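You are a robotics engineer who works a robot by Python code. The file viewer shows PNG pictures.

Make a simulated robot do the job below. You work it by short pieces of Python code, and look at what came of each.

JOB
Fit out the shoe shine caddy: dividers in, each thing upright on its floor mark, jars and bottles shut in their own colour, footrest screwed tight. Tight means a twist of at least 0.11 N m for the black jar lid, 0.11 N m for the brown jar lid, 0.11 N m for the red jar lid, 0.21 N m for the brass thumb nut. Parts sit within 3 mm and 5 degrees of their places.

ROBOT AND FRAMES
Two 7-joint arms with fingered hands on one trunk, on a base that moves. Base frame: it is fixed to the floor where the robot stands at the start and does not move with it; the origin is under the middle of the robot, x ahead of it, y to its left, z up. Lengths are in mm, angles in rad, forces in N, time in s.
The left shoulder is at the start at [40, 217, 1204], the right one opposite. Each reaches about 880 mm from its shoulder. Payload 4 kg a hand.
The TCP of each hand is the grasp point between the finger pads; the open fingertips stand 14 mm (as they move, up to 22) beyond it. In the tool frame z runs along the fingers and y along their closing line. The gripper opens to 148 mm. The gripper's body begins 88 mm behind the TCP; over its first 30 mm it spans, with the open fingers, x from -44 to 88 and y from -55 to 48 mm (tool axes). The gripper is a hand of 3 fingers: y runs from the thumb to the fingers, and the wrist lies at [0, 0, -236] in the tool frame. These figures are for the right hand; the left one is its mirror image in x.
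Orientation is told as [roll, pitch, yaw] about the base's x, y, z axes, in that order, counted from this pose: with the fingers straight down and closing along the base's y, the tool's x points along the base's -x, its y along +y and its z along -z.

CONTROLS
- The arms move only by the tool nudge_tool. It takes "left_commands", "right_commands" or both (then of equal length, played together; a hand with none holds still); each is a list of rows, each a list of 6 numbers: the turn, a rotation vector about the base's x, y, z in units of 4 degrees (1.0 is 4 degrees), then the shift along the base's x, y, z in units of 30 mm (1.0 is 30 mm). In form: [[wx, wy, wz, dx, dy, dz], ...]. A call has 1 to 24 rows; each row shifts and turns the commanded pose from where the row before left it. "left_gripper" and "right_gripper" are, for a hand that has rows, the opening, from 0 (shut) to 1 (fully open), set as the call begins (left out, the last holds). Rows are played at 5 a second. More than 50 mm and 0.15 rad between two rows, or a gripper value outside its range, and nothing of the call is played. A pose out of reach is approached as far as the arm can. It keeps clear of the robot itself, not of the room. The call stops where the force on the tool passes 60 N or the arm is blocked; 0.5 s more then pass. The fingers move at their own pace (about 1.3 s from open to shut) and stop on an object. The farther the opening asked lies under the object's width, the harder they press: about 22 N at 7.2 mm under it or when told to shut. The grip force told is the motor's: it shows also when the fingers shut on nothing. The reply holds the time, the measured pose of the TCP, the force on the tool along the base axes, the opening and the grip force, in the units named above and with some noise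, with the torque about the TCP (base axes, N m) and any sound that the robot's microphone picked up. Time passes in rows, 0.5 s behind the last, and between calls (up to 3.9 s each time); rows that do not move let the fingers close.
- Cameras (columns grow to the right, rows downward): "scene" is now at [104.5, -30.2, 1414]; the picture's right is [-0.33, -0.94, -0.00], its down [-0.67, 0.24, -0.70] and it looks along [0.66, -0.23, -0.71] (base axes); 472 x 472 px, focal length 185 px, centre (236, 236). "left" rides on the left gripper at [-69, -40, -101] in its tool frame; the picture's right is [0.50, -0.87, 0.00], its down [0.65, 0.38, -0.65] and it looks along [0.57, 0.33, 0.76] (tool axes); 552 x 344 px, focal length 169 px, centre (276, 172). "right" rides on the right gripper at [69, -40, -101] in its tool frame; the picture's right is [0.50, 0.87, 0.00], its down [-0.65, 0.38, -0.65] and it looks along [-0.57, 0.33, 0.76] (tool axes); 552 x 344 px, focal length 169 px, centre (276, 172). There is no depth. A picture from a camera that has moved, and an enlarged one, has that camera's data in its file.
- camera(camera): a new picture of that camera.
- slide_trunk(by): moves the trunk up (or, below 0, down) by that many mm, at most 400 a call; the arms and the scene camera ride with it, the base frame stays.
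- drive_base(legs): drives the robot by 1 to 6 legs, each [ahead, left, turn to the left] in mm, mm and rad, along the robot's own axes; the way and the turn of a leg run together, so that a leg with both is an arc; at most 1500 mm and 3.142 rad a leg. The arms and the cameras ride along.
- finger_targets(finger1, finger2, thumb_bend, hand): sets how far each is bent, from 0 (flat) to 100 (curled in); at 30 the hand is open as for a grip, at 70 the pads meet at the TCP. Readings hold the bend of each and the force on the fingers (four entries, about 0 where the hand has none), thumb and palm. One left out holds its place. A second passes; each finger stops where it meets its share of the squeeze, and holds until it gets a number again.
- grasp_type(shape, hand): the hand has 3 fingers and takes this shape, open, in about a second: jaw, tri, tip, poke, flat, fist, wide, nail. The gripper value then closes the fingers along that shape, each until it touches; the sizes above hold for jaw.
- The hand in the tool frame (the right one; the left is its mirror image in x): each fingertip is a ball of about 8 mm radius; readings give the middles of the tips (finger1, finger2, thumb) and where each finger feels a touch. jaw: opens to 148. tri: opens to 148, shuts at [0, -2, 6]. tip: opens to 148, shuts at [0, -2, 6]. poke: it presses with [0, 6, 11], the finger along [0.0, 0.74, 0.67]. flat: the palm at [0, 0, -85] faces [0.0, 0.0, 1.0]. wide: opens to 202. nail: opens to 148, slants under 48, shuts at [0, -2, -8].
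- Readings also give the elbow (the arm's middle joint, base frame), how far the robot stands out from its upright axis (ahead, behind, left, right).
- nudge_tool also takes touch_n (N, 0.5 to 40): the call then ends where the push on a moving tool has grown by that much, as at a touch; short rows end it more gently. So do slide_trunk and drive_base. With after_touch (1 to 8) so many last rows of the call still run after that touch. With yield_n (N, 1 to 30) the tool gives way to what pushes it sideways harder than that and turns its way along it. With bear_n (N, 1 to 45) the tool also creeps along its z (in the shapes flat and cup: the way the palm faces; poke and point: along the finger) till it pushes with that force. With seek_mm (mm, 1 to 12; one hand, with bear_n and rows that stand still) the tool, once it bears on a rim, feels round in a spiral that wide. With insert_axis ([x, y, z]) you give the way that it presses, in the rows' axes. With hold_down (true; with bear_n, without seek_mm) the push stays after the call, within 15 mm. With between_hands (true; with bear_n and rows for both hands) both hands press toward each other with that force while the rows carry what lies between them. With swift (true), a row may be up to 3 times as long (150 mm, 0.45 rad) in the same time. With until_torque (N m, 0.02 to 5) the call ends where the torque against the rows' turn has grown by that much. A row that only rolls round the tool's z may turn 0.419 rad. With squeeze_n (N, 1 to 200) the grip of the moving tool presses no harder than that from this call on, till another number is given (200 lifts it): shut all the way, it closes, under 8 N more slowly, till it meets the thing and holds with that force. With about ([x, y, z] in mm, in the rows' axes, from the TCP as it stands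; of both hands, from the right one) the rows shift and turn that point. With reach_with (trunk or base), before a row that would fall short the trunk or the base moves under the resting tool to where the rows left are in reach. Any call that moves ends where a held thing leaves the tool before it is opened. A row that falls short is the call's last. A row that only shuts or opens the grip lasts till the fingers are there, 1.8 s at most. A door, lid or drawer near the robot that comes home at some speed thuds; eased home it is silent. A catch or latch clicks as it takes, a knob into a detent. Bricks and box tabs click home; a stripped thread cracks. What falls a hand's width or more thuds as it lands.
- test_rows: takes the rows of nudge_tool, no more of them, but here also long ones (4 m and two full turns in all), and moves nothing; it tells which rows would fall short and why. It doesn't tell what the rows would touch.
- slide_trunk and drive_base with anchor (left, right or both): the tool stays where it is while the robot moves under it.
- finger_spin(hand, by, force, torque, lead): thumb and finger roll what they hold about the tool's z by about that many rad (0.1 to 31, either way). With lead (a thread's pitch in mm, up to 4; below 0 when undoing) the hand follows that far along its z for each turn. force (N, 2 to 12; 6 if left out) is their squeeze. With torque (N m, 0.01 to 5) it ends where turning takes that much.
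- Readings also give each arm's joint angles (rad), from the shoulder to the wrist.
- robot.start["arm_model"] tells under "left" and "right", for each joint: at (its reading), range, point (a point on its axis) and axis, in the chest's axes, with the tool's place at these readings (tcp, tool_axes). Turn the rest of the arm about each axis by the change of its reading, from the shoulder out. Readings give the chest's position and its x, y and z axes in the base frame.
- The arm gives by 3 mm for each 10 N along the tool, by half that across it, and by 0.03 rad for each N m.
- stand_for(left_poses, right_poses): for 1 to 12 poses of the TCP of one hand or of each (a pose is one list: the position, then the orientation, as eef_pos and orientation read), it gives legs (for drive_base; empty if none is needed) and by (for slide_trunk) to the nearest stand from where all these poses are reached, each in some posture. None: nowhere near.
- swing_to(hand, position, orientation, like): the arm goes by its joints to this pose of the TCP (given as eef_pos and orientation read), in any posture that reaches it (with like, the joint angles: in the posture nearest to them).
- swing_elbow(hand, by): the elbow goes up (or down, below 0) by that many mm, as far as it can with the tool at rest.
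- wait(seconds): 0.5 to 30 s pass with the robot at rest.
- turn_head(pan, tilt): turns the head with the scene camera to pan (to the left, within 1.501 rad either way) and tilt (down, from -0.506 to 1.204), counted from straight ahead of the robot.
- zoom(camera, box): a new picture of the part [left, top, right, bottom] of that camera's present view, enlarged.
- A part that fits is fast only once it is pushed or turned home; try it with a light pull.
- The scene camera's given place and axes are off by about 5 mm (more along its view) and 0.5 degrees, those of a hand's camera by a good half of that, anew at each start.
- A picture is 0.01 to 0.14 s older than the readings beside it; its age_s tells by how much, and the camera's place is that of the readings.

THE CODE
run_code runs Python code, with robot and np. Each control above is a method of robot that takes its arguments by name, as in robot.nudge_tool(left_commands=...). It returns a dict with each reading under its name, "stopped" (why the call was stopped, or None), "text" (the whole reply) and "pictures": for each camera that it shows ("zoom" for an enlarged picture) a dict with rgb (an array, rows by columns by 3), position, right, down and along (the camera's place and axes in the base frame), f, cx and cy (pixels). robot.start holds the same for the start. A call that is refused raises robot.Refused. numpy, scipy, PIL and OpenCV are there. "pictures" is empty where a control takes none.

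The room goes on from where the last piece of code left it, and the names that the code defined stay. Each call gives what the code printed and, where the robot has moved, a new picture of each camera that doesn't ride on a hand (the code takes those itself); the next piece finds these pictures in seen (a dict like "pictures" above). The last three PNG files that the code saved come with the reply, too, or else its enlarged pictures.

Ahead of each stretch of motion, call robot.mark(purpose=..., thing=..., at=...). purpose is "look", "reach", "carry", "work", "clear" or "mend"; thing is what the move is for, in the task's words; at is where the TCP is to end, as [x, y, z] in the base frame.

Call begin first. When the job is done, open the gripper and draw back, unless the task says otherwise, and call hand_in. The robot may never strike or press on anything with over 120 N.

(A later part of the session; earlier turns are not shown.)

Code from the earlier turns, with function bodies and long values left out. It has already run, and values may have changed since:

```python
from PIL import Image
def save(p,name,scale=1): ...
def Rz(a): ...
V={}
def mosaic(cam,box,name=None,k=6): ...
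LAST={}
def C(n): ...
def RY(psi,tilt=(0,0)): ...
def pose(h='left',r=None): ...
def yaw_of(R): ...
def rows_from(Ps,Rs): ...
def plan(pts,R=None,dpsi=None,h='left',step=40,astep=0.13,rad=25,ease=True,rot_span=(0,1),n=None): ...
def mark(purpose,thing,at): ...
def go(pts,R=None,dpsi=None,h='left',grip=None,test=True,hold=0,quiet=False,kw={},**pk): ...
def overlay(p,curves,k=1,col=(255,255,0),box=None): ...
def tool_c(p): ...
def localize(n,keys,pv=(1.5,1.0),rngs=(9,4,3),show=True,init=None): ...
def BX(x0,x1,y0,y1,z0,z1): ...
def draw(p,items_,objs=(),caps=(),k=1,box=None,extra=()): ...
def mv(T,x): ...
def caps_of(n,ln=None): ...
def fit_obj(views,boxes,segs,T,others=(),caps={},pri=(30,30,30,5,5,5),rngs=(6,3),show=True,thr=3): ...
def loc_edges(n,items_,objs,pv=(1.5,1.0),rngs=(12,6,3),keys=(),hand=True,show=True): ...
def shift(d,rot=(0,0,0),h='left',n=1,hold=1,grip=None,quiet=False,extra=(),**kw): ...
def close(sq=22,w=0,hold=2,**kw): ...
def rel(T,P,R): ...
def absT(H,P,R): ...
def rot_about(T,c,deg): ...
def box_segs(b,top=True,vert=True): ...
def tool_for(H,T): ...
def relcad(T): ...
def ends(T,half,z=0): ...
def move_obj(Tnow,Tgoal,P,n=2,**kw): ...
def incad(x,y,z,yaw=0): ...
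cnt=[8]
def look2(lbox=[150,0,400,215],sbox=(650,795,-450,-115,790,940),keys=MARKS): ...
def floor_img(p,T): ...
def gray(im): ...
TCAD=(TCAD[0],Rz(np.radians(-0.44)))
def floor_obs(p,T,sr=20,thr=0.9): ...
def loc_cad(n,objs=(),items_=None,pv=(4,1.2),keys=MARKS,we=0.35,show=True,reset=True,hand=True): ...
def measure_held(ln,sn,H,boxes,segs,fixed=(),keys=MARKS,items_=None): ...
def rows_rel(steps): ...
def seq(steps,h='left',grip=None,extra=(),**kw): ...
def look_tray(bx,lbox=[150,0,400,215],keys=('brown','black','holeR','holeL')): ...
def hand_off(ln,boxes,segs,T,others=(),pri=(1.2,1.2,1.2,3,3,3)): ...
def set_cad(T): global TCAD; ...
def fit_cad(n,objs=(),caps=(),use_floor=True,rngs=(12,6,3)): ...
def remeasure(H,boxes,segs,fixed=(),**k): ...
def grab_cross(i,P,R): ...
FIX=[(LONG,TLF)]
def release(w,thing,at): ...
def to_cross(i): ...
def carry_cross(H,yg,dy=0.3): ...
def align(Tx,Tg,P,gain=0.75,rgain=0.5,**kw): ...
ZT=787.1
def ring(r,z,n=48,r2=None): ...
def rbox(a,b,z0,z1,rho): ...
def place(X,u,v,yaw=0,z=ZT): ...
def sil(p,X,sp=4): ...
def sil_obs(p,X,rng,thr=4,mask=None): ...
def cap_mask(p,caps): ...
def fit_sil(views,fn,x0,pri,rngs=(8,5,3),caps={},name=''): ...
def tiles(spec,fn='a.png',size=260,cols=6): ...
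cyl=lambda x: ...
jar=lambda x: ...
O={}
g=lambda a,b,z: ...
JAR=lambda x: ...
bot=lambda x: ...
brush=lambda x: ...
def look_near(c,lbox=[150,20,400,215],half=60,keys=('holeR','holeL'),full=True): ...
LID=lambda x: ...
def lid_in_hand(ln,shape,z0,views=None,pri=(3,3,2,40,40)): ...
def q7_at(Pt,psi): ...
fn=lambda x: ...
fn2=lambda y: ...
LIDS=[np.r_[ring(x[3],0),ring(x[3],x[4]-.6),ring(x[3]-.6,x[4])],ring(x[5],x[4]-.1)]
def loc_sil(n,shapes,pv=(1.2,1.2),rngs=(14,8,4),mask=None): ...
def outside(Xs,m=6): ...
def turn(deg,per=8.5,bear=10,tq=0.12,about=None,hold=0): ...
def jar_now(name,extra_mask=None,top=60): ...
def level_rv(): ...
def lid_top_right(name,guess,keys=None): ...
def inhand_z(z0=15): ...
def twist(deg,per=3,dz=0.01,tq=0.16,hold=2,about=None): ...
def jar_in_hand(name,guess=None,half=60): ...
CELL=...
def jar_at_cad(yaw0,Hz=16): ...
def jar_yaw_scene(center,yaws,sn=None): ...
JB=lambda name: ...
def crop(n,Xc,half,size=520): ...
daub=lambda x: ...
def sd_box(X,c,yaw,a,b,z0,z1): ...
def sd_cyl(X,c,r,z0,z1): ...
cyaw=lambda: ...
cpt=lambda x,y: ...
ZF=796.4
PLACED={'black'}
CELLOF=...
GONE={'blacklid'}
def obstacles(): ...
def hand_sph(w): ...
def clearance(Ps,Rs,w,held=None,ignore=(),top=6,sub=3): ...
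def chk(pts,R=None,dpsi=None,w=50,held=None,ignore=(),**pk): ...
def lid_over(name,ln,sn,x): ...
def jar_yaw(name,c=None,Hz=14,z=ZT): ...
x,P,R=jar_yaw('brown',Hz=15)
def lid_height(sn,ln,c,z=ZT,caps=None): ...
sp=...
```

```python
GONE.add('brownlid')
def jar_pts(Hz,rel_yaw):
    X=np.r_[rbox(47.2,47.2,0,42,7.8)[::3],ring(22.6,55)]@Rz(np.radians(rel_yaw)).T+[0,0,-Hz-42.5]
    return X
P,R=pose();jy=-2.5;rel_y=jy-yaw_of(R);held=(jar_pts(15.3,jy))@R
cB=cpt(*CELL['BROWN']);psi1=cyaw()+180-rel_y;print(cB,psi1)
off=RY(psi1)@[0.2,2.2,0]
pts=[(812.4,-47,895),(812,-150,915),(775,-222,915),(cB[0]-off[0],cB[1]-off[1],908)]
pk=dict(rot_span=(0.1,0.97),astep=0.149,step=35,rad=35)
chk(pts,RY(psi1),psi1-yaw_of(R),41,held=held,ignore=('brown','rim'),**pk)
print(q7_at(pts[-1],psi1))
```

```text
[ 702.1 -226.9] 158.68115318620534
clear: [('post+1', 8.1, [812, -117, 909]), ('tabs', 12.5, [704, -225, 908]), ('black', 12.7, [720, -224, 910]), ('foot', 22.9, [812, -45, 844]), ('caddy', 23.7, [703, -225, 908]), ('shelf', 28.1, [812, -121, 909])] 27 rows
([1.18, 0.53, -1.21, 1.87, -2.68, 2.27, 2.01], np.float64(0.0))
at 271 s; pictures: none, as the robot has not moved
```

```python
mark('carry','brown jar',(*pts[-1][:2],862))
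r=seq([(0,0,4),(0,0,9),(0.5,-1,12,0,0,5),(1,-2,12,0,0,8)])
assert r['left_finger_force']>15 and r['left_gripper_width']>36
pts=[(818,-70,905),(820,-160,915),(775,-224,916),(cB[0]-off[0],cB[1]-off[1],908)]
pk=dict(rot_span=(0,1),astep=0.149,step=35,rad=35)
dp=psi1-yaw_of(pose()[1])
chk(pts,RY(psi1),dp,41,held=held,ignore=('brown','rim'),**pk)
r=go(pts,RY(psi1),dp,**pk)
lc,y,P,R=jar_at_cad(0.6,15.3)
```

```text
t 272.0 stop None | left uvz [813.6 -48.6 881.1] rpy [0.06, 0.34, -11.45] F [ 0.8  0.7 -1.1] Tq [0.026, -0.011, -0.02] w 40.6 gf 21.7
clear: [('tabs', 12.4, [704, -225, 908]), ('black', 12.4, [718, -225, 910]), ('post+1', 15.5, [819, -115, 910]), ('shelf', 20.2, [819, -133, 912]), ('caddy', 23.7, [703, -225, 908]), ('greenb', 36.4, [814, -49, 881])] 22 rows
t 277.4 stop None | left uvz [ 701.3 -224.4  908.4] rpy [-0.17, -0.46, 158.95] F [-0.3  0.7 -1.1] Tq [-0.029, -0.034, 0.01] w 40.2 gf 22.5
s97 {'GREEN': 25, 'RED': 28} rms 0.59 [-0.1 -0.2 -0.2 -0.1  0.  -0.1]
l97 [(200, 0.07), (388, 1.01), (21, 0.13)] [-3.  -0.1  1.1 -1.2 -0.6 -0.5] sd [0.7 0.5 0.3 0.1 0.2 0. ]
in hand [0.7, 1.0, 13.6, -49.2, -173.4] med 0.91 264
body [703.2, -228.6, -0.7, 844.9] med 0.99 145
lid in caddy [-24.2  56.7  97.9] body [-23.2  54.8  48.4] yaw -0.7 psi 158.9
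at 278 s; pictures: scene, b.png, a.png
```

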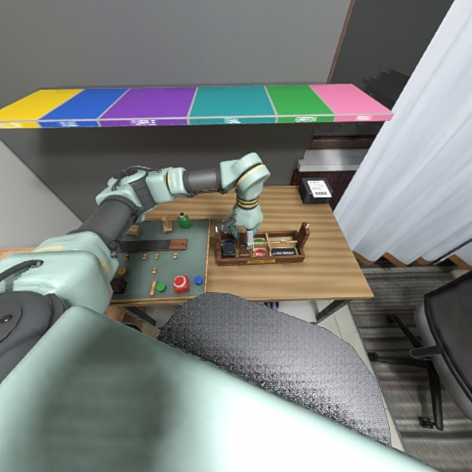

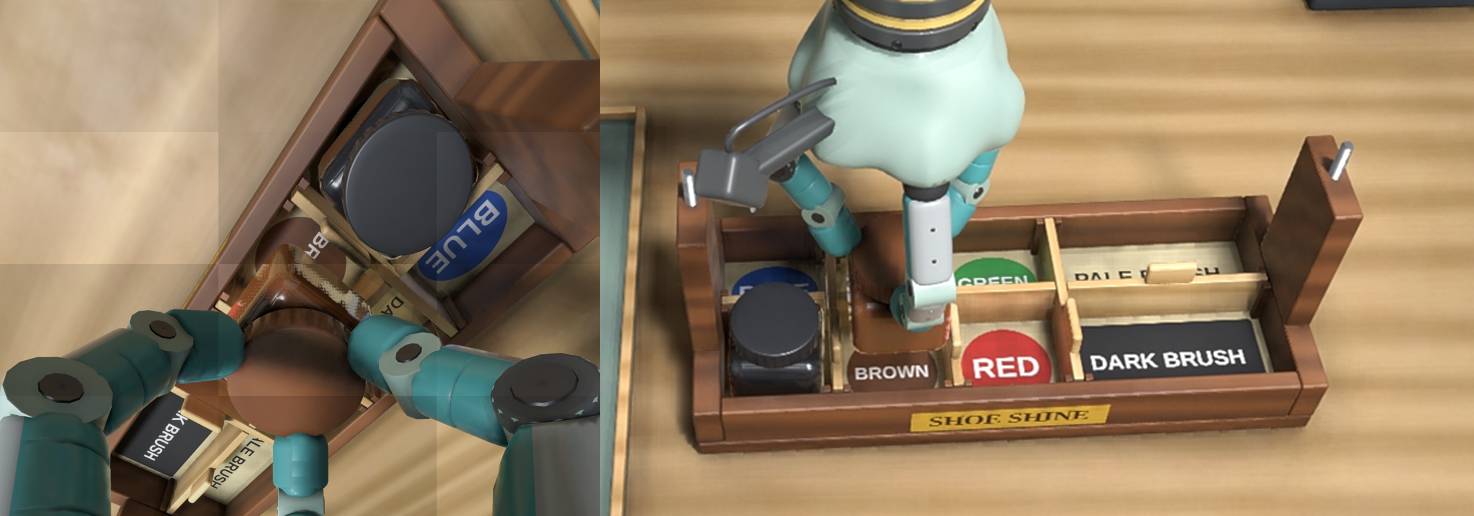

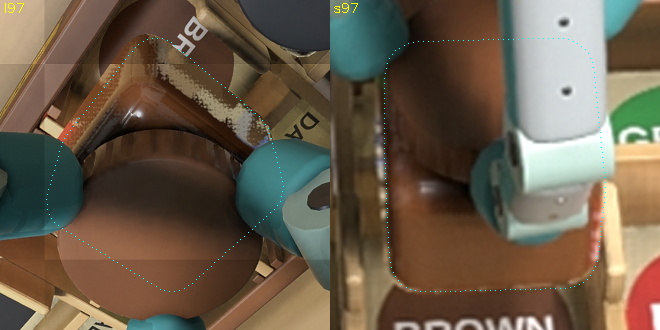

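```python
ln,sn='l97','s97';P,R=tool_c(C(ln));print(P,LAST['left_fingertips'],LAST['left_touch'])
lc=P+R@[0.2,2.2,15.3]
sh=[X+lc for X in LIDS]+[place(rbox(47.2,47.2,0,42,7.8),lc[0],lc[1],0.6,lc[2]-43.3)]
tiles([(ln,sh),(sn,sh)],size=700,cols=2);print(TCAD[1].T@(lc-TCAD[0]))
```

```text
[ 702.  -225.7  907.9] [[-24.0, 15.6, 5.5], [24.5, 14.4, 4.2], [0.0, -25.0, 5.2]] [[-20.5, 12.4, 4.9], [19.0, 12.4, 5.2], [0.6, -21.2, 4.9]]
[-25.1  55.7  96.2]
at 278 s; pictures: a.png
```

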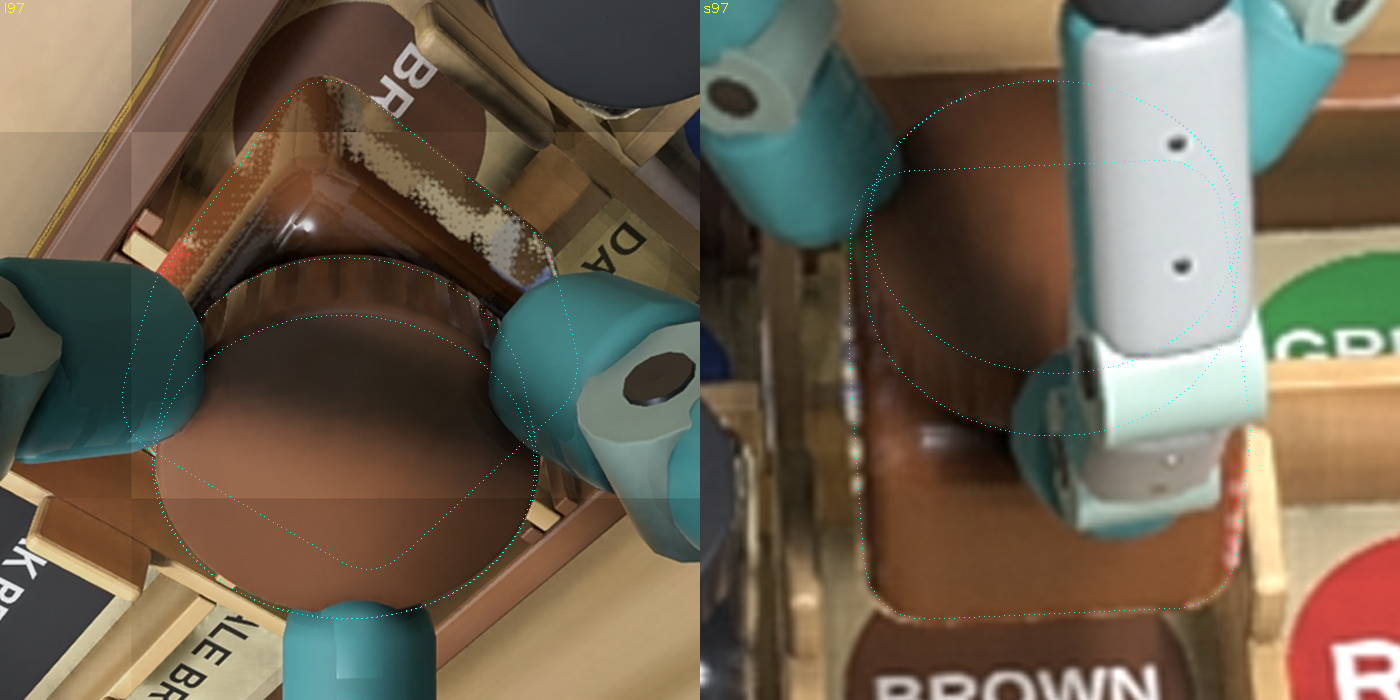

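```python
mark('carry','brown jar',(702.6,-225,863))
lv=level_rv()*0.5
r=seq([(0.7,0.7,-4,lv[0],lv[1],0),(0,0,-8),(0,0,-8),(0,0,-8),(0,0,-8),(0,0,-6),(0,0,-3)],touch_n=4)
assert not r['stopped']
mark('work','brown jar lid',(702.6,-225,863))
ab=pose()[1]@[0.2,2.0,0]
r=twist(-110,per=5.5,dz=0.004,tq=0.10,about=ab)
ln,sn=look2();a=overlay(C(ln),[],0.5);b=overlay(C(sn),[],a.shape[0]/V[sn]['rgb'].shape[0]);h=min(len(a),len(b));Image.fromarray(np.hstack([a[:h],b[:h]])).save('b.png')
```

```text
t 280.2 stop None | left uvz [ 703.7 -223.2  863.8] rpy [0.11, 0.06, 158.83] F [ 0.8  0.1 -1.2] Tq [-0.028, -0.012, -0.05] w 40.1 gf 22.1
t 284.9 stop None | left uvz [ 702.9 -227.5  863.9] rpy [0.11, -0.17, 49.0] F [ 0.2 -0.1 -1.1] Tq [-0.05, -0.01, 0.03] w 40.1 gf 21.8
   turned -109.8 q7 0.475 ff [21.8, 19.2, 0.0, 0.0, 17.6, 0.0] [-0.25, -0.47, -1.31] [[-20.0, 12.2, 4.5], [19.0, 12.1, 5.2], [-0.1, -21.4, 5.9]]
s98 {'GREEN': 18, 'RED': 24} rms 0.52 [-0.1 -0.2  0.  -0.2 -0.   0. ]
at 285 s; pictures: scene, b.png
```

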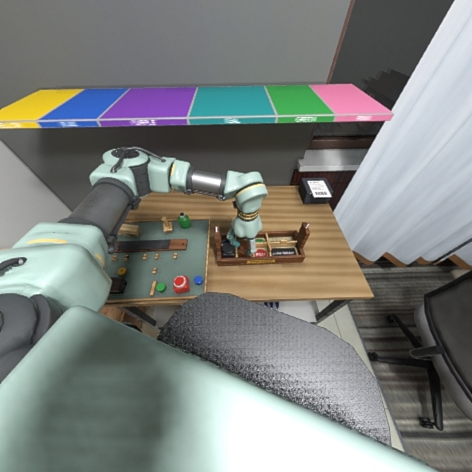

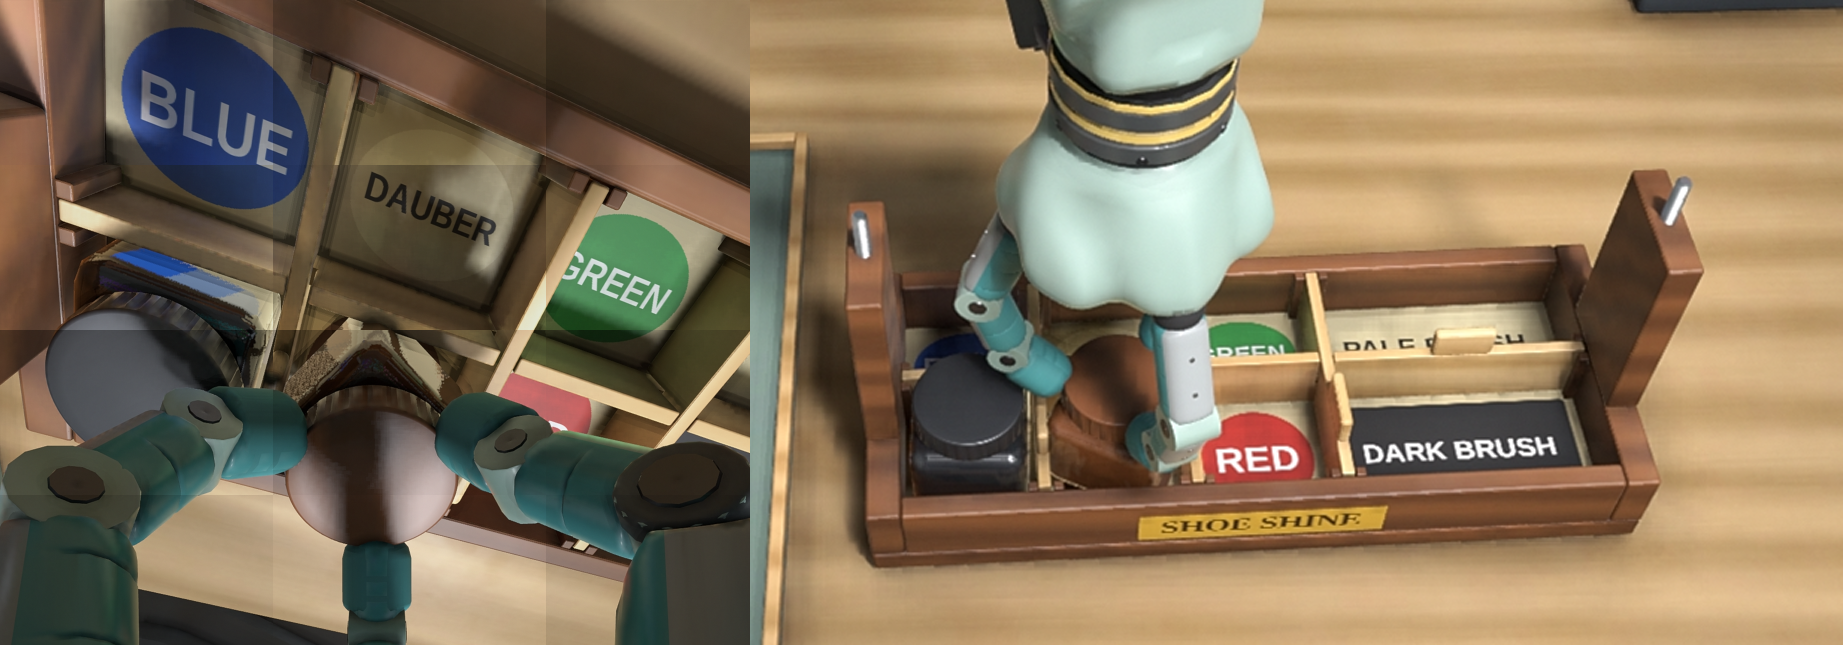

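```python
ab=pose()[1]@[0.2,2.0,0]
r=twist(-77,per=3.5,dz=0.004,tq=0.16,about=ab)
print({k:v for k,v in r.items() if 'torque' in k or 'sound' in k})
```

```text
t 288.4 stop stopped in row 11 (left hand): the torque grew by the amount asked; the commanded pose is now the measured one | left uvz [ 702.9 -229.3  862.6] rpy [0.06, 0.0, 14.45] F [ 0.3 -0.7 -1.5] Tq [-0.049, 0.012, 0.14] w 39.7 gf 22.3
   turned -34.5 q7 -0.075 ff [21.9, 17.6, 0.0, 0.0, 17.6, 0.1] None [[-18.1, 11.6, 4.7], [20.0, 12.2, 6.6], [-0.1, -20.5, 6.3]]
{'left_wrist_torque': [-0.04, 0.03, 0.14], 'right_wrist_torque': [-0.03, 0.02, 0.0]}
at 288 s; pictures: scene
```

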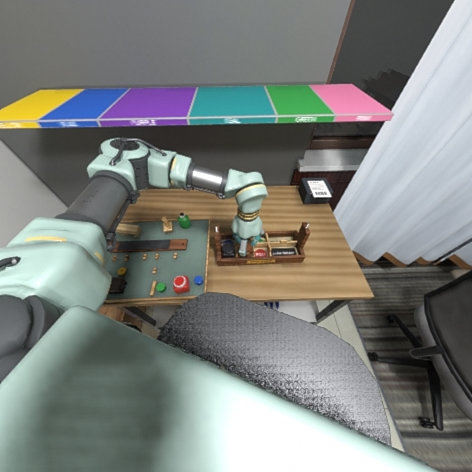

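```python
r=twist(-4.5,per=1.5,dz=0,tq=0.10,hold=3,about=pose()[1]@[0.2,2.0,0])
print({k:v for k,v in r.items() if 'torque' in k or 'sound' in k});print(r['text'][:1500])
```

```text
t 290.5 stop None | left uvz [ 702.6 -229.3  862.5] rpy [0.29, -0.17, 9.92] F [ 0.3  0.  -1.9] Tq [-0.07, 0.036, 0.22] w 39.9 gf 22.5
   turned -4.5 q7 -0.143 ff [21.8, 18.0, 0.0, 0.0, 17.7, 0.0] [0.42, -0.21, -2.39] [[-20.0, 11.7, 4.7], [19.6, 12.7, 6.5], [0.4, -21.5, 5.0]]
{'left_wrist_torque': [-0.05, 0.06, 0.22], 'right_wrist_torque': [0.0, 0.02, 0.01]}
time: 290.5
left_eef_pos: [556.3, -486.6, 862.5]
left_orientation: [0.005, -0.003, -0.23]
left_ft_force: [0.3, -0.1, -1.9]
left_mean force: [0.42, -0.21, -2.39]
left_wrist_torque: [-0.05, 0.06, 0.22]
left_gripper_width: 39.9
left_finger_force: 22.5
left_shape: jaw
left_bend: [60.0, 60.0, 60.0]
left_finger forces: [21.8, 18.0, 0.0, 0.0, 17.7, 0.0]
left_fingertips: [[-22.1, 14.9, 4.9], [23.6, 15.0, 4.5], [0.0, -25.0, 5.2]]
left_touch: [[-20.0, 11.7, 4.7], [19.6, 12.7, 6.5], [0.4, -21.5, 5.0]]
left_joint angles: [1.503, 0.541, -1.815, 1.841, -2.176, 1.573, -0.143]
left_elbow: [669.5, -235.2, 1175.3]
right_eef_pos: [104.2, -784.3, 1108.7]
right_orientation: [0.004, 0.0, -0.797]
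right_ft_force: [-0.3, -0.4, 0.4]
right_mean force: [-0.07, -0.3, 0.29]
right_wrist_torque: [0.0, 0.02, 0.01]
right_gripper_width: 147.8
right_finger_force: 0.1
right_shape: jaw
right_bend: [30.0, 30.0, 30.0]
right_finger forces: [0.0, 0.0, 0.0, 0.1, 0.0, 0.0]
right_fingertips: [[71.4, 41.2, 6.5], [-71.5, 40.8, 4.9], [0.0, -82.9, 6.4]]
right_joint angles: [-0.159, 2.243, 0.112, 2.039, -1.405, 1.447, 1.611]
right_elbow: [-140.6, -667.6, 1428.3]
left joints allow a turn about the tool's z of: [2.967, -3.665]
trunk travel left (down, up): [-375.0, 131.0]
robot x, y, heading: [138.7, -241.7, -0.797]
stands out: [575.0, 276.0, 447.0, 582.0]
chest position: [142.6, -246.3, 1203.1]
chest axes: [[0.6997, -0.7144, -0.0041], [0.7144, 0.6997, 0.0009], [0.0022, -0.0036, 1.0]]
head pan, tilt: [0.353, 0.899]
at 291 s; pictures: scene
```

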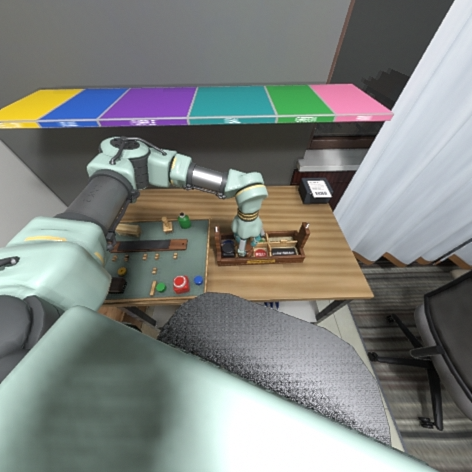

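```python
mark('carry','brown jar',(702.6,-229,856))
ab=pose()[1]@[0.2,2.0,0]
r=twist(31,per=6,dz=0.06,tq=0,hold=1,about=ab)
def jar_cad2(H,yaw0):
    ln,sn=look2();P,R=tool_c(C(ln));lc=P+R@H
    blk=([BX(-24,24,-24,24,0,54)],(lc-[0,0,42.3],Rz(np.radians(yaw0))))
    others=[([BX(-24,24,-24,24,0,55)],incad(*CELL[CELLOF[k]],0)) for k in PLACED if k in('black','brown','red')]
    loc_cad(ln,[blk]+others+FIX,pv=(1.2,1.2));cp=caps_of(ln);P,R=tool_c(C(ln));lc=P+R@H
    sh=[X+lc for X in LIDS]+[place(rbox(47.2,47.2,0,42,7.8),lc[0],lc[1],yaw0,lc[2]-42.3)]
    tiles([(ln,sh),(sn,sh)],size=700,cols=2);print('lid in caddy',TCAD[1].T@(lc-TCAD[0]),'tool',P,yaw_of(R));return ln,sn,lc
ln,sn,lc=jar_cad2(np.array([0.2,2.2,15.3]),0.6)
```

```text
t 292.3 stop None | left uvz [ 705.4 -227.4  862.2] rpy [0.11, -0.34, 40.52] F [-0.2 -0.6 -0.6] Tq [-0.011, -0.026, -0.03] w 40.4 gf 22.0
   turned 30.6 q7 0.344 ff [20.7, 19.3, 0.0, 0.1, 19.9, 0.1] None [[-18.7, 11.3, 5.5], [20.2, 11.8, 5.5], [0.9, -21.7, 5.1]]
s99 {'GREEN': 22, 'RED': 28} rms 0.37 [-0.2 -0.2 -0.2 -0.1  0.1 -0. ]
l99 [(140, 0.15), (177, 1.48), (61, 0.33)] [-0.6 -1.1  2.7  0.9  0.   0.2] sd [0.8 0.5 0.3 0.1 0.1 0.1]
lid in caddy [-23.9  57.5  49.5] tool [ 704.  -227.6  861.3] 40.47510910141508
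at 292 s; pictures: scene, a.png
```

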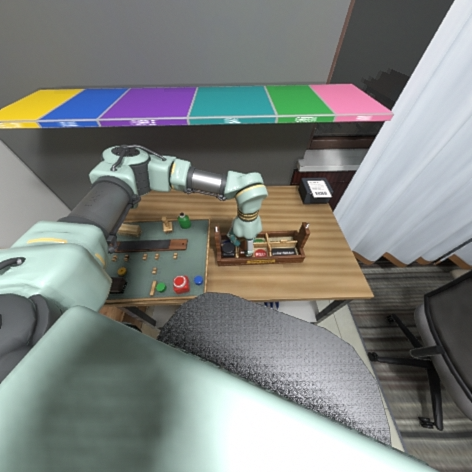

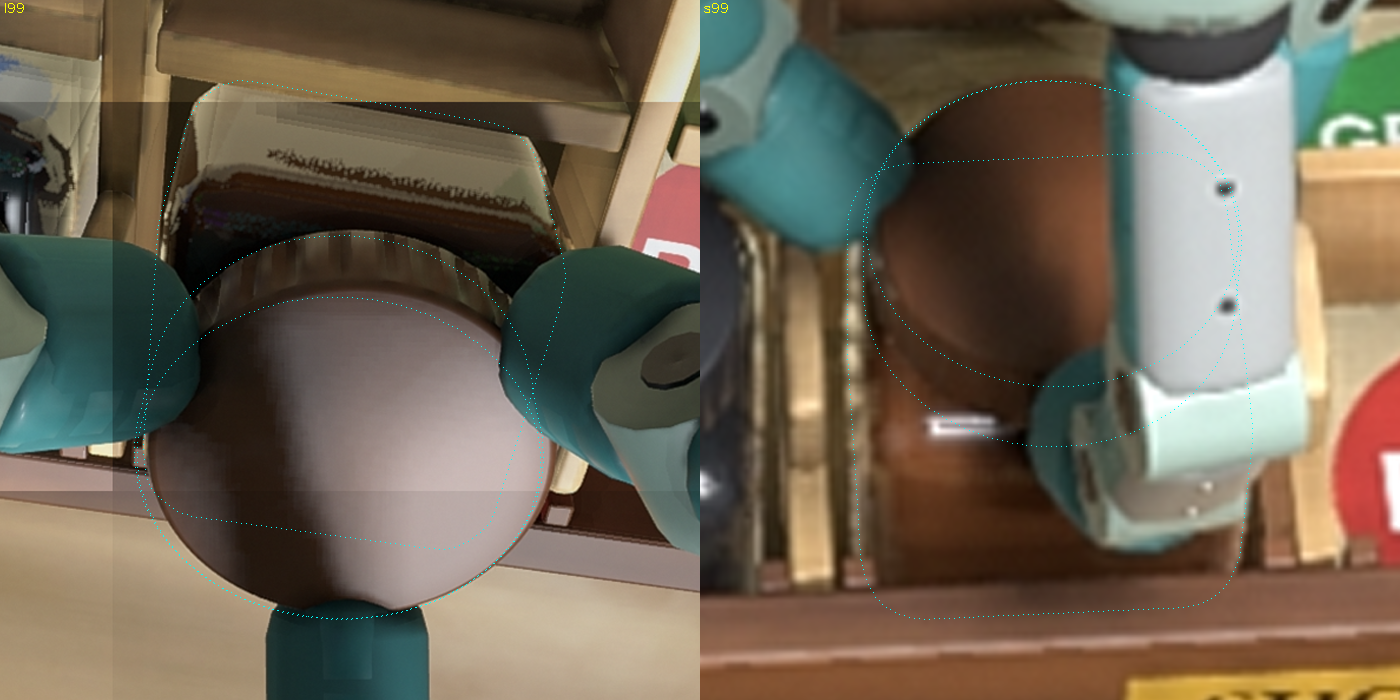

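```python
P,R=tool_c(C(ln));cp=caps_of(ln)
fn=lambda x:[(X*[1,1,-1]+x[:3])@R.T+P for X in LIDS]
x=fit_sil([ln],fn,[0.8,2.2,16],[1,1,1],rngs=(5,3),caps={ln:cp},name='H');print(TCAD[1].T@(P+R@x-TCAD[0]))
mark('carry','brown jar',(704,-228,856))
r=seq([(0,-0.3,-2),(0,0,-2),(0,0,-1.2)],touch_n=2.5,extra=('left_touch',))
ln,sn,lc=jar_cad2(x,0.6)
```

```text
H [0.6, 1.2, 16.0] med 0.68 246
[-23.6  56.5  48.8]
t 293.5 stop None | left uvz [ 704.  -227.7  856.6] rpy [0.23, -0.46, 40.52] F [-0.   0.5 -1.1] Tq [-0.009, -0.004, 0.01] w 40.0 gf 22.2
    left_touch [[-19.4, 11.7, 5.0], [19.9, 11.2, 5.8], [0.9, -22.2, 6.4]]
s100 {'GREEN': 24, 'RED': 27} rms 0.42 [-0.1  0.  -0.  -0.1  0.   0. ]
l100 [(140, 0.17), (173, 1.52), (63, 0.3)] [-1.  -0.7  1.3  0.   0.3  0.6] sd [1.  0.5 0.4 0.1 0.1 0.1]
lid in caddy [-23.7  56.5  43.6] tool [ 703.9 -227.7  856.1] 40.505265897243866
at 293 s; pictures: scene, a.png
```

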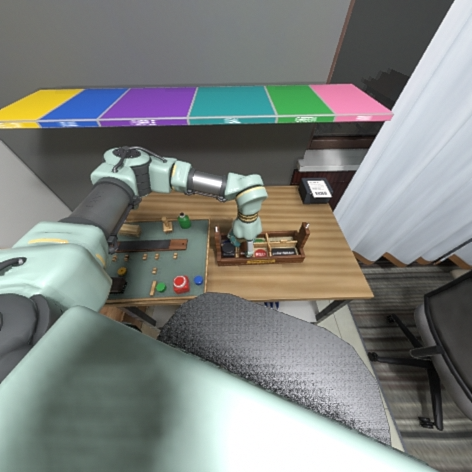

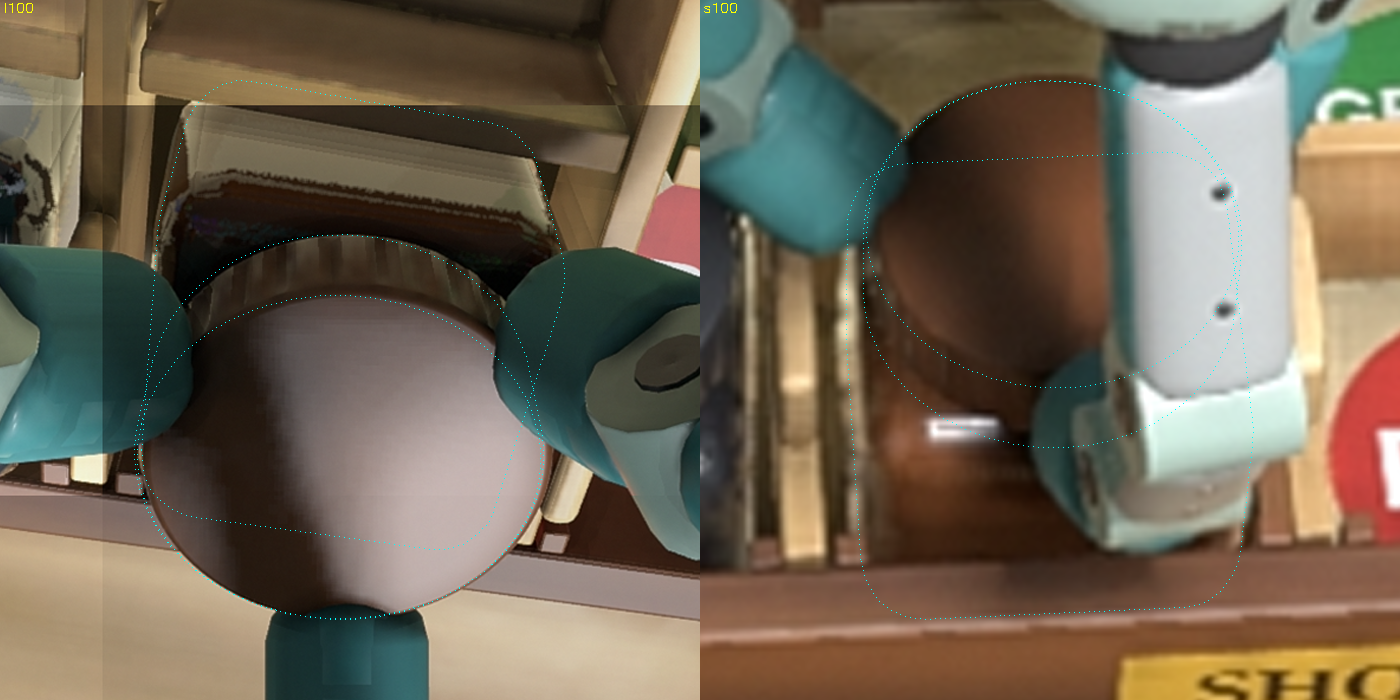

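```python
q=crop(ln,lc+[15,0,-5],32,900);im=np.clip(q['rgb'].astype(float)*1.6,0,255).astype(np.uint8);q['rgb']=im
cs=[]
for yw in (0.6,):
    for (xx,zz) in ((23.6,-8.1),(21.3,-2.6),(15.8,-0.3)):
        cs.append(np.array([[xx,-16,zz],[xx,16,zz]])@Rz(np.radians(yw)).T+lc)
Image.fromarray(overlay(q,cs,1,(0,255,255))).save('a.png')
PLACED.add('brown');clearance([tool_c(C(ln))[0]],[pose()[1]],48,ignore=('brown',))
```

```text
clear: [('black', 1.0, [704, -228, 856]), ('tabs', 1.5, [704, -228, 856]), ('caddy', 15.0, [704, -228, 856]), ('post+1', 25.3, [704, -228, 856]), ('rim', 112.4, [704, -228, 856]), ('post-1', 145.8, [704, -228, 856])] 0 rows
at 293 s; pictures: a.png
```

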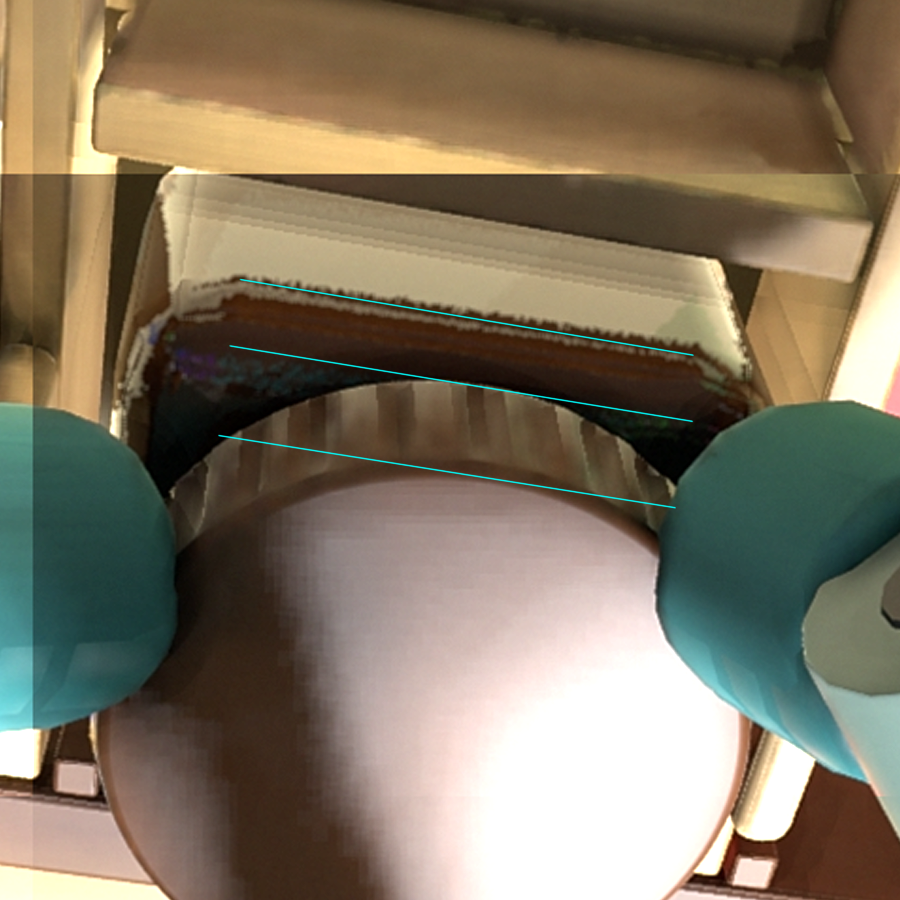

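```python
release(48.5,'brown jar',(704,-228,890))
r=seq([(0,0,3),(0,0,7),(0,0,12),(0,0,10)])
ln,sn=look_near((700,-200,850),lbox=[150,0,400,215],full=True);localize(sn,('holeR','holeL','GREEN','RED'))
save(V[sn],'a.png',1.0);save(V[ln],'b.png',0.55)
```

```text
released: w 48.8 gf 0.0 max finger force 0.1 F [0.5, -0.3, 0.5]
t 296.3 stop None | left uvz [ 704.3 -226.9  889.2] rpy [0.23, -0.46, 40.52] F [ 0.1  0.9 -0.2] Tq [0.026, -0.011, 0.01] w 49.4 gf 0.1
s101 {'holeR': 24, 'GREEN': 22, 'RED': 27} rms 0.26 [-0.1 -0.1  0.1 -0.   0.1  0.1]
at 296 s; pictures: scene, a.png, b.png
```

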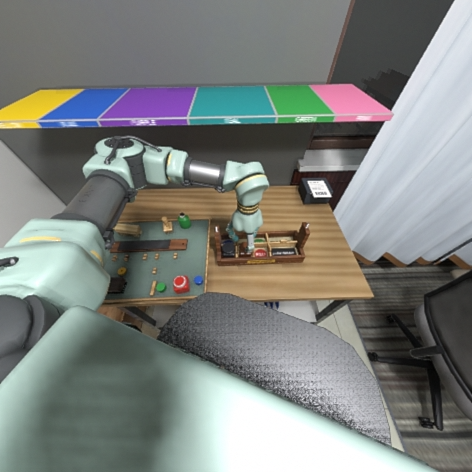

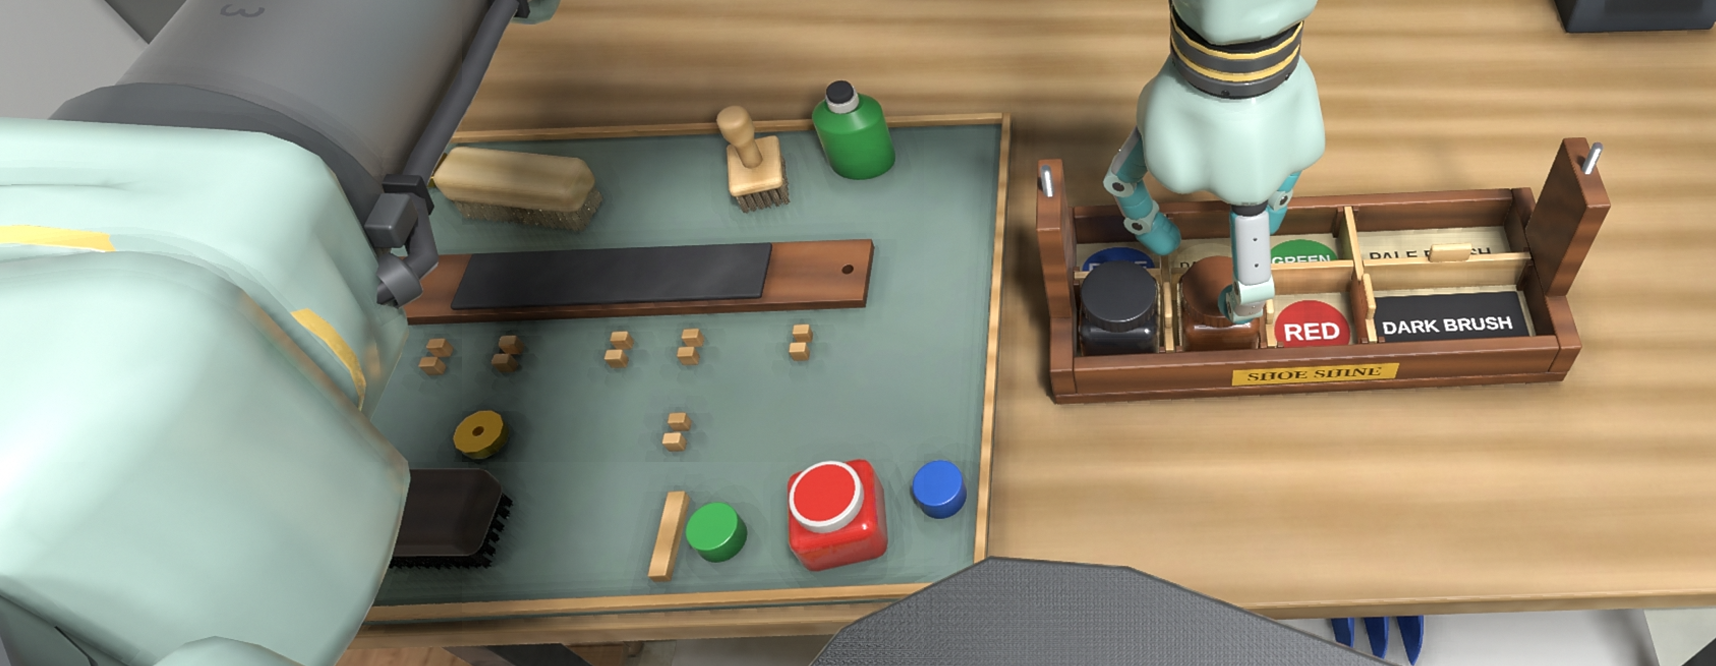

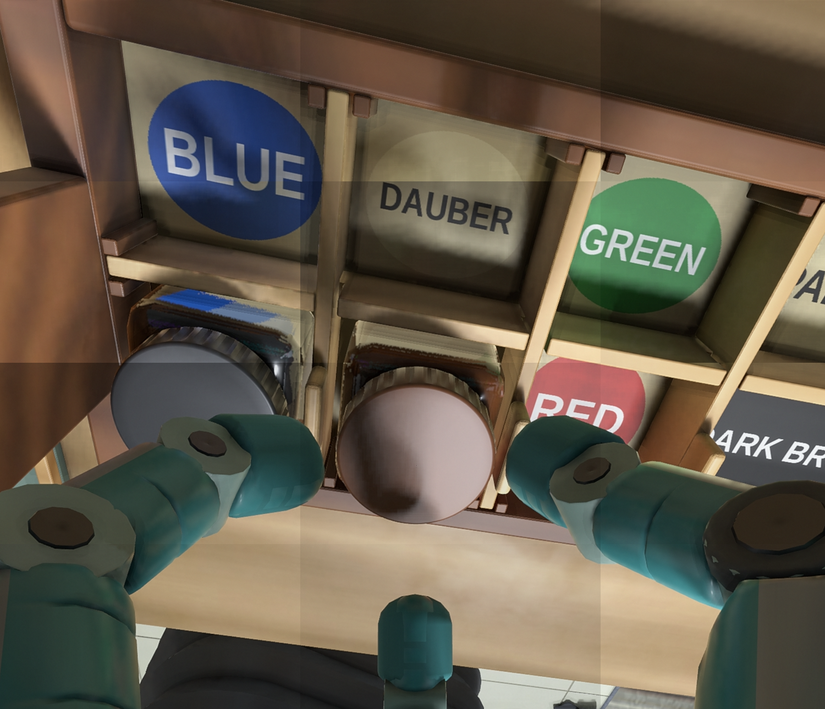

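```python
jb=[JB('BLACK'),JB('BROWN')];cp=caps_of(ln)
fit_cad(sn,FIX+jb,cp);loc_cad(ln,FIX+jb,pv=(1.2,1.2));cp=caps_of(ln)
sp=[]
for k in('BLACK','BROWN'):
    fn=lambda y:[X+[*cpt(y[0],y[1]),ZF+y[2]] for X in LIDS]
    y=fit_sil([ln,sn],fn,[*CELL[k],42.5],[3,3,2],rngs=(8,5,3),caps={ln:cp,sn:cp},name=k);sp+=[(ln,fn(y)),(sn,fn(y))]
O['bluecap']=fit_sil([sn],cyl,O['bluecap'],[5,5,.3,.5],name='bluecap');sp.append((sn,cyl(O['bluecap'])))
tiles(sp,size=330,cols=5)
c=O['bluecap']
for ps in (10,19,25,30,40): 
    print(ps,end=' ');clearance([np.array([c[0],c[1],806])],[RY(ps)],36,top=3)
```

```text
caddy [ 727.  -283.2  796.4] 0.59 105 0.24
l101 [(164, 0.11), (227, 1.48), (64, 0.31)] [ 0.9  0.5  0.2 -0.3 -0.2  0.4] sd [0.8 0.5 0.3 0.1 0.1 0.1]
BLACK [-23.3, 116.6, 42.1] med 0.73 361
BROWN [-23.3, 56.8, 41.3] med 1.05 460
bluecap [605.0, -60.0, 13.9, 19.2] med 0.07 47
10 clear: [('rim', 0.2, [605, -60, 806]), ('bluecap', 3.0, [605, -60, 806]), ('red', 3.8, [605, -60, 806])] 0 rows
19 clear: [('rim', 0.2, [605, -60, 806]), ('bluecap', 3.0, [605, -60, 806]), ('red', 10.0, [605, -60, 806])] 0 rows
25 clear: [('rim', 0.2, [605, -60, 806]), ('bluecap', 3.0, [605, -60, 806]), ('red', 6.4, [605, -60, 806])] 0 rows
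30 clear: [('rim', 0.2, [605, -60, 806]), ('red', 3.0, [605, -60, 806]), ('bluecap', 3.0, [605, -60, 806])] 0 rows
40 clear: [('red', -4.0, [605, -60, 806]), ('rim', 0.3, [605, -60, 806]), ('bluecap', 3.0, [605, -60, 806])] 0 rows
at 296 s; pictures: a.png
```

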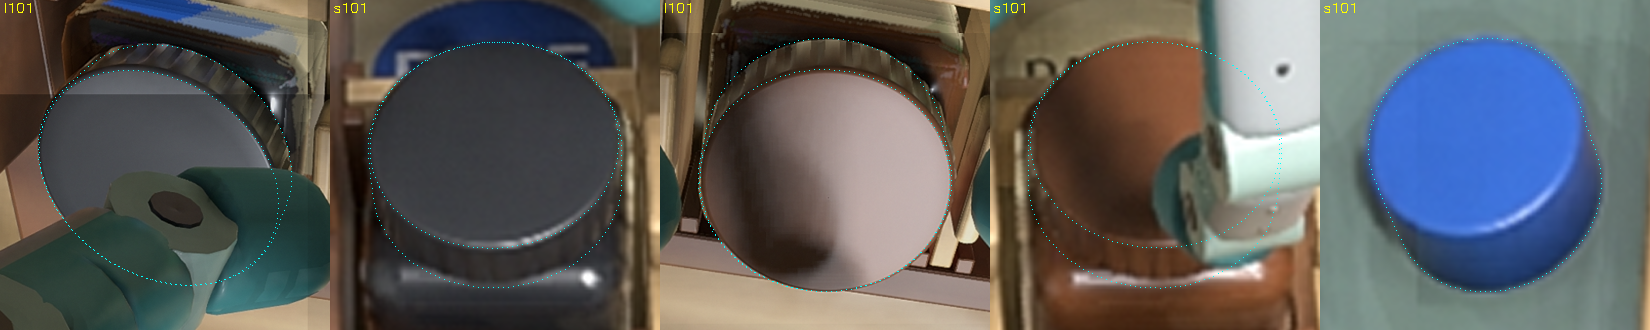

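```python
pts=[(640,-190,888),(612,-95,862),(605,-61,845),(605,-60,826)]
pk=dict(step=35,rad=30)
chk(pts,RY(19),None,49,**pk)
Ps,Rs=plan(pts,RY(19),**pk);print(robot.test_rows(left_commands=rows_from(Ps,Rs))['text'])
```

```text
clear: [('red', 10.0, [605, -60, 826]), ('post+1', 11.9, [664, -202, 888]), ('bluecap', 14.3, [605, -60, 826]), ('rim', 20.3, [605, -60, 826]), ('brown', 21.9, [656, -196, 887]), ('black', 22.5, [664, -202, 888])] 9 rows
every row is in reach
left fingertips at the last pose, as now bent (base frame): [[561.0, -279.0, 818.0], [505.0, -276.0, 819.0], [530.0, -325.0, 818.0]]
at 296 s; pictures: scene
```

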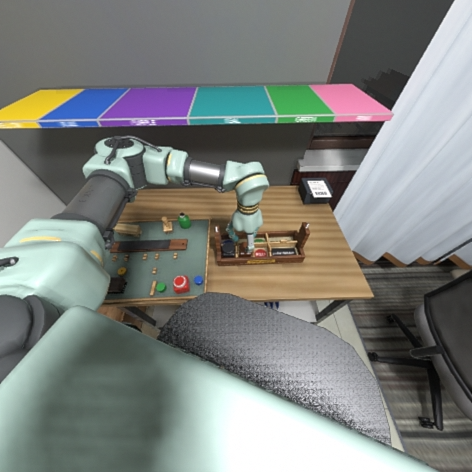

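```python
pts=[(636,-195,888),(610,-95,862),(605,-61,845),(605,-60,827)]
mark('reach','blue cap',(605,-60,807))
r=go(pts,RY(19),grip=37,hold=1,**pk)
ln,sn=look_near((605,-60,800),lbox=[190,40,370,215],full=False)
P,R=loc_sil(ln,cyl(O['bluecap']),pv=(1.2,0.6))
tiles([(ln,cyl(O['bluecap'])),(sn,cyl(O['bluecap']))],fn='b.png',size=400,cols=2);save(V[ln],'a.png',0.6)
```

```text
t 299.3 stop None | left uvz [603.1 -61.6 824.7] rpy [-0.0, 0.29, 19.26] F [ 0.   0.  -0.3] Tq [0.001, 0.022, 0.0] w 36.3 gf 0.0
l102 loc [ 0.   0.1  0.   0.3 -1.   0.4] med 0.23 164 tool [603.4 -60.5 824.7]
at 299 s; pictures: scene, b.png, a.png
```

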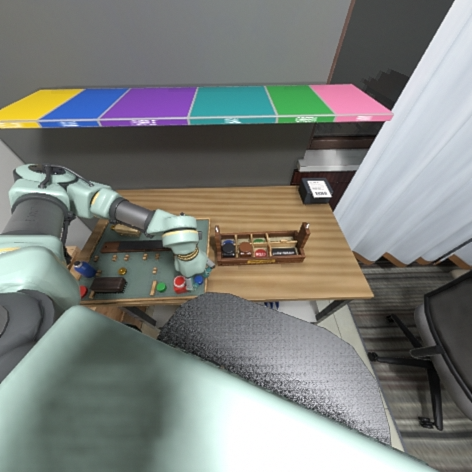

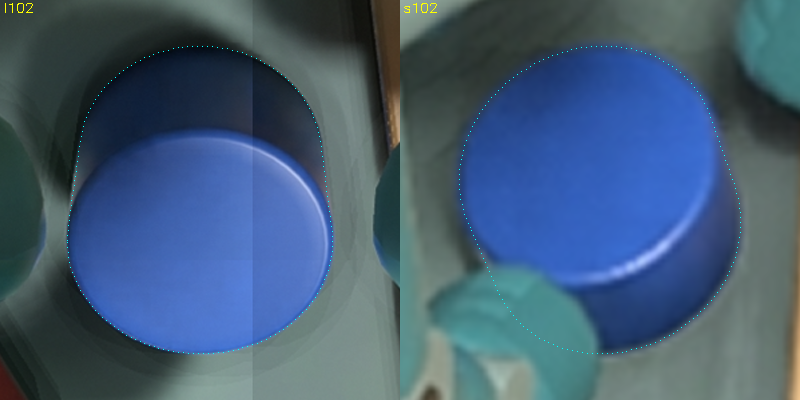

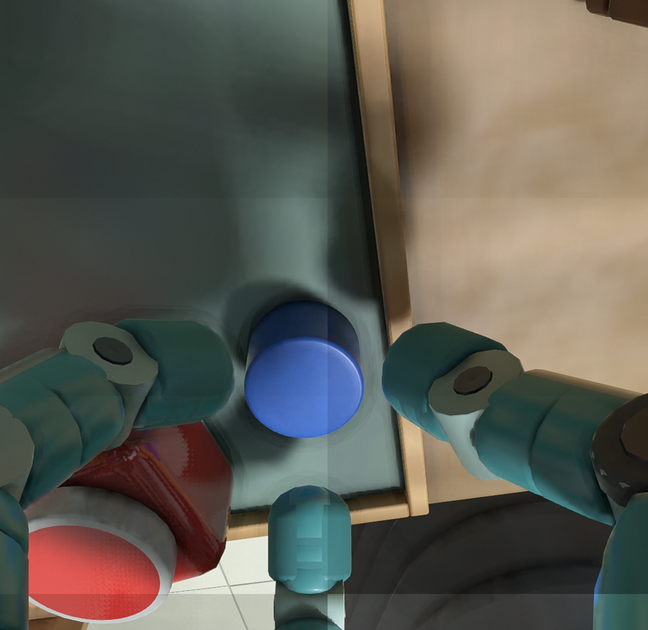

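```python
r=seq([(1.3,0.4,-6),(0,0,-7),(0,0,-3),(0,0,-1.8)],touch_n=3,extra=('left_touch',))
r=close(22,hold=1);print(r['left_touch'])
CAPS=[np.r_[ring(13.9,0),ring(13.9,18.7),ring(13.3,19.3)],ring(13.3,19.3)]
cnt[0]+=1;ln='l%d'%cnt[0];m=mosaic('left',[230,95,322,195],ln);m['state']=dict(LAST)
x,P,R=lid_in_hand(ln,CAPS,19,[],pri=(3,3,3,10,10));print(P)
```

```text
t 300.9 stop None | left uvz [605.2 -62.2 809. ] rpy [-0.11, 0.29, 19.26] F [-0.1 -0.4  1.5] Tq [-0.02, -0.03, -0.04] w 36.4 gf 0.0
    left_touch [None, None, [-5.2, -29.2, 14.9]]
t 302.3 stop None | left uvz [605.1 -61.7 808.9] rpy [-0.0, 0.29, 19.26] F [-0.5 -0.2 -0.4] Tq [-0.026, 0.011, 0.01] w 29.6 gf 22.2
    left_fingertips [[-16.1, 9.9, 4.5], [12.3, 7.6, 3.6], [-0.7, -21.4, 3.8]]
    left_finger forces [18.3, 18.1, 0.1, 0.0, 19.0, 0.0]
    left_bend [65.0, 67.0, 61.0]
[[-13.3, 6.2, 4.7], [8.5, 5.3, 5.0], [0.1, -17.1, 4.1]]
in hand [-2.8, -3.3, 18.1, -80.6, 112.3] med 0.79 136
[607.5 -61.6 808.7]
at 302 s; pictures: scene, a.png
```

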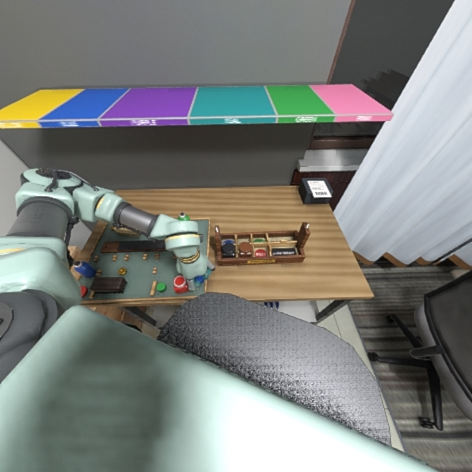

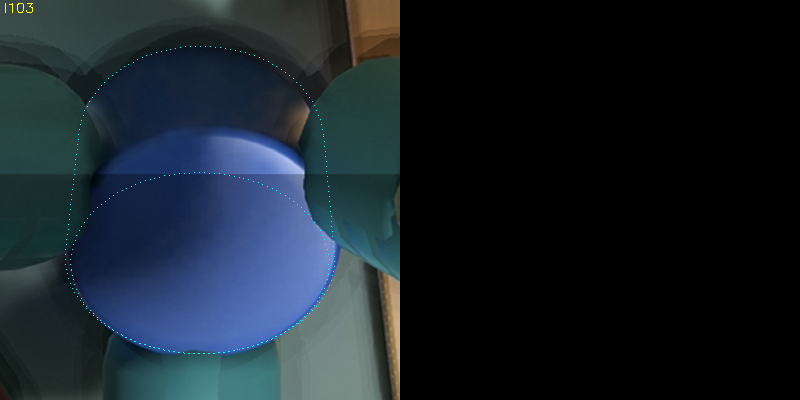

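```python
ln,sn=look_near((605,-60,800),lbox=[190,40,370,215],full=False)
x,P,R=lid_in_hand(ln,CAPS,22,[sn],pri=(4,4,2,30,30));print(P,P+R@x[:3])
a=crop(ln,(605,-62,800),40,700)['rgb'];b=crop(sn,(605,-62,800),40,700)['rgb'];Image.fromarray(np.clip(np.hstack([a,b])*1.3,0,255).astype(np.uint8)).save('b.png')
```

```text
in hand [-2.6, -2.9, 18.4, -48.1, 107.5] med 0.94 147
[607.5 -61.6 808.7] [610.9 -63.4 790.3]
at 302 s; pictures: a.png, b.png
```

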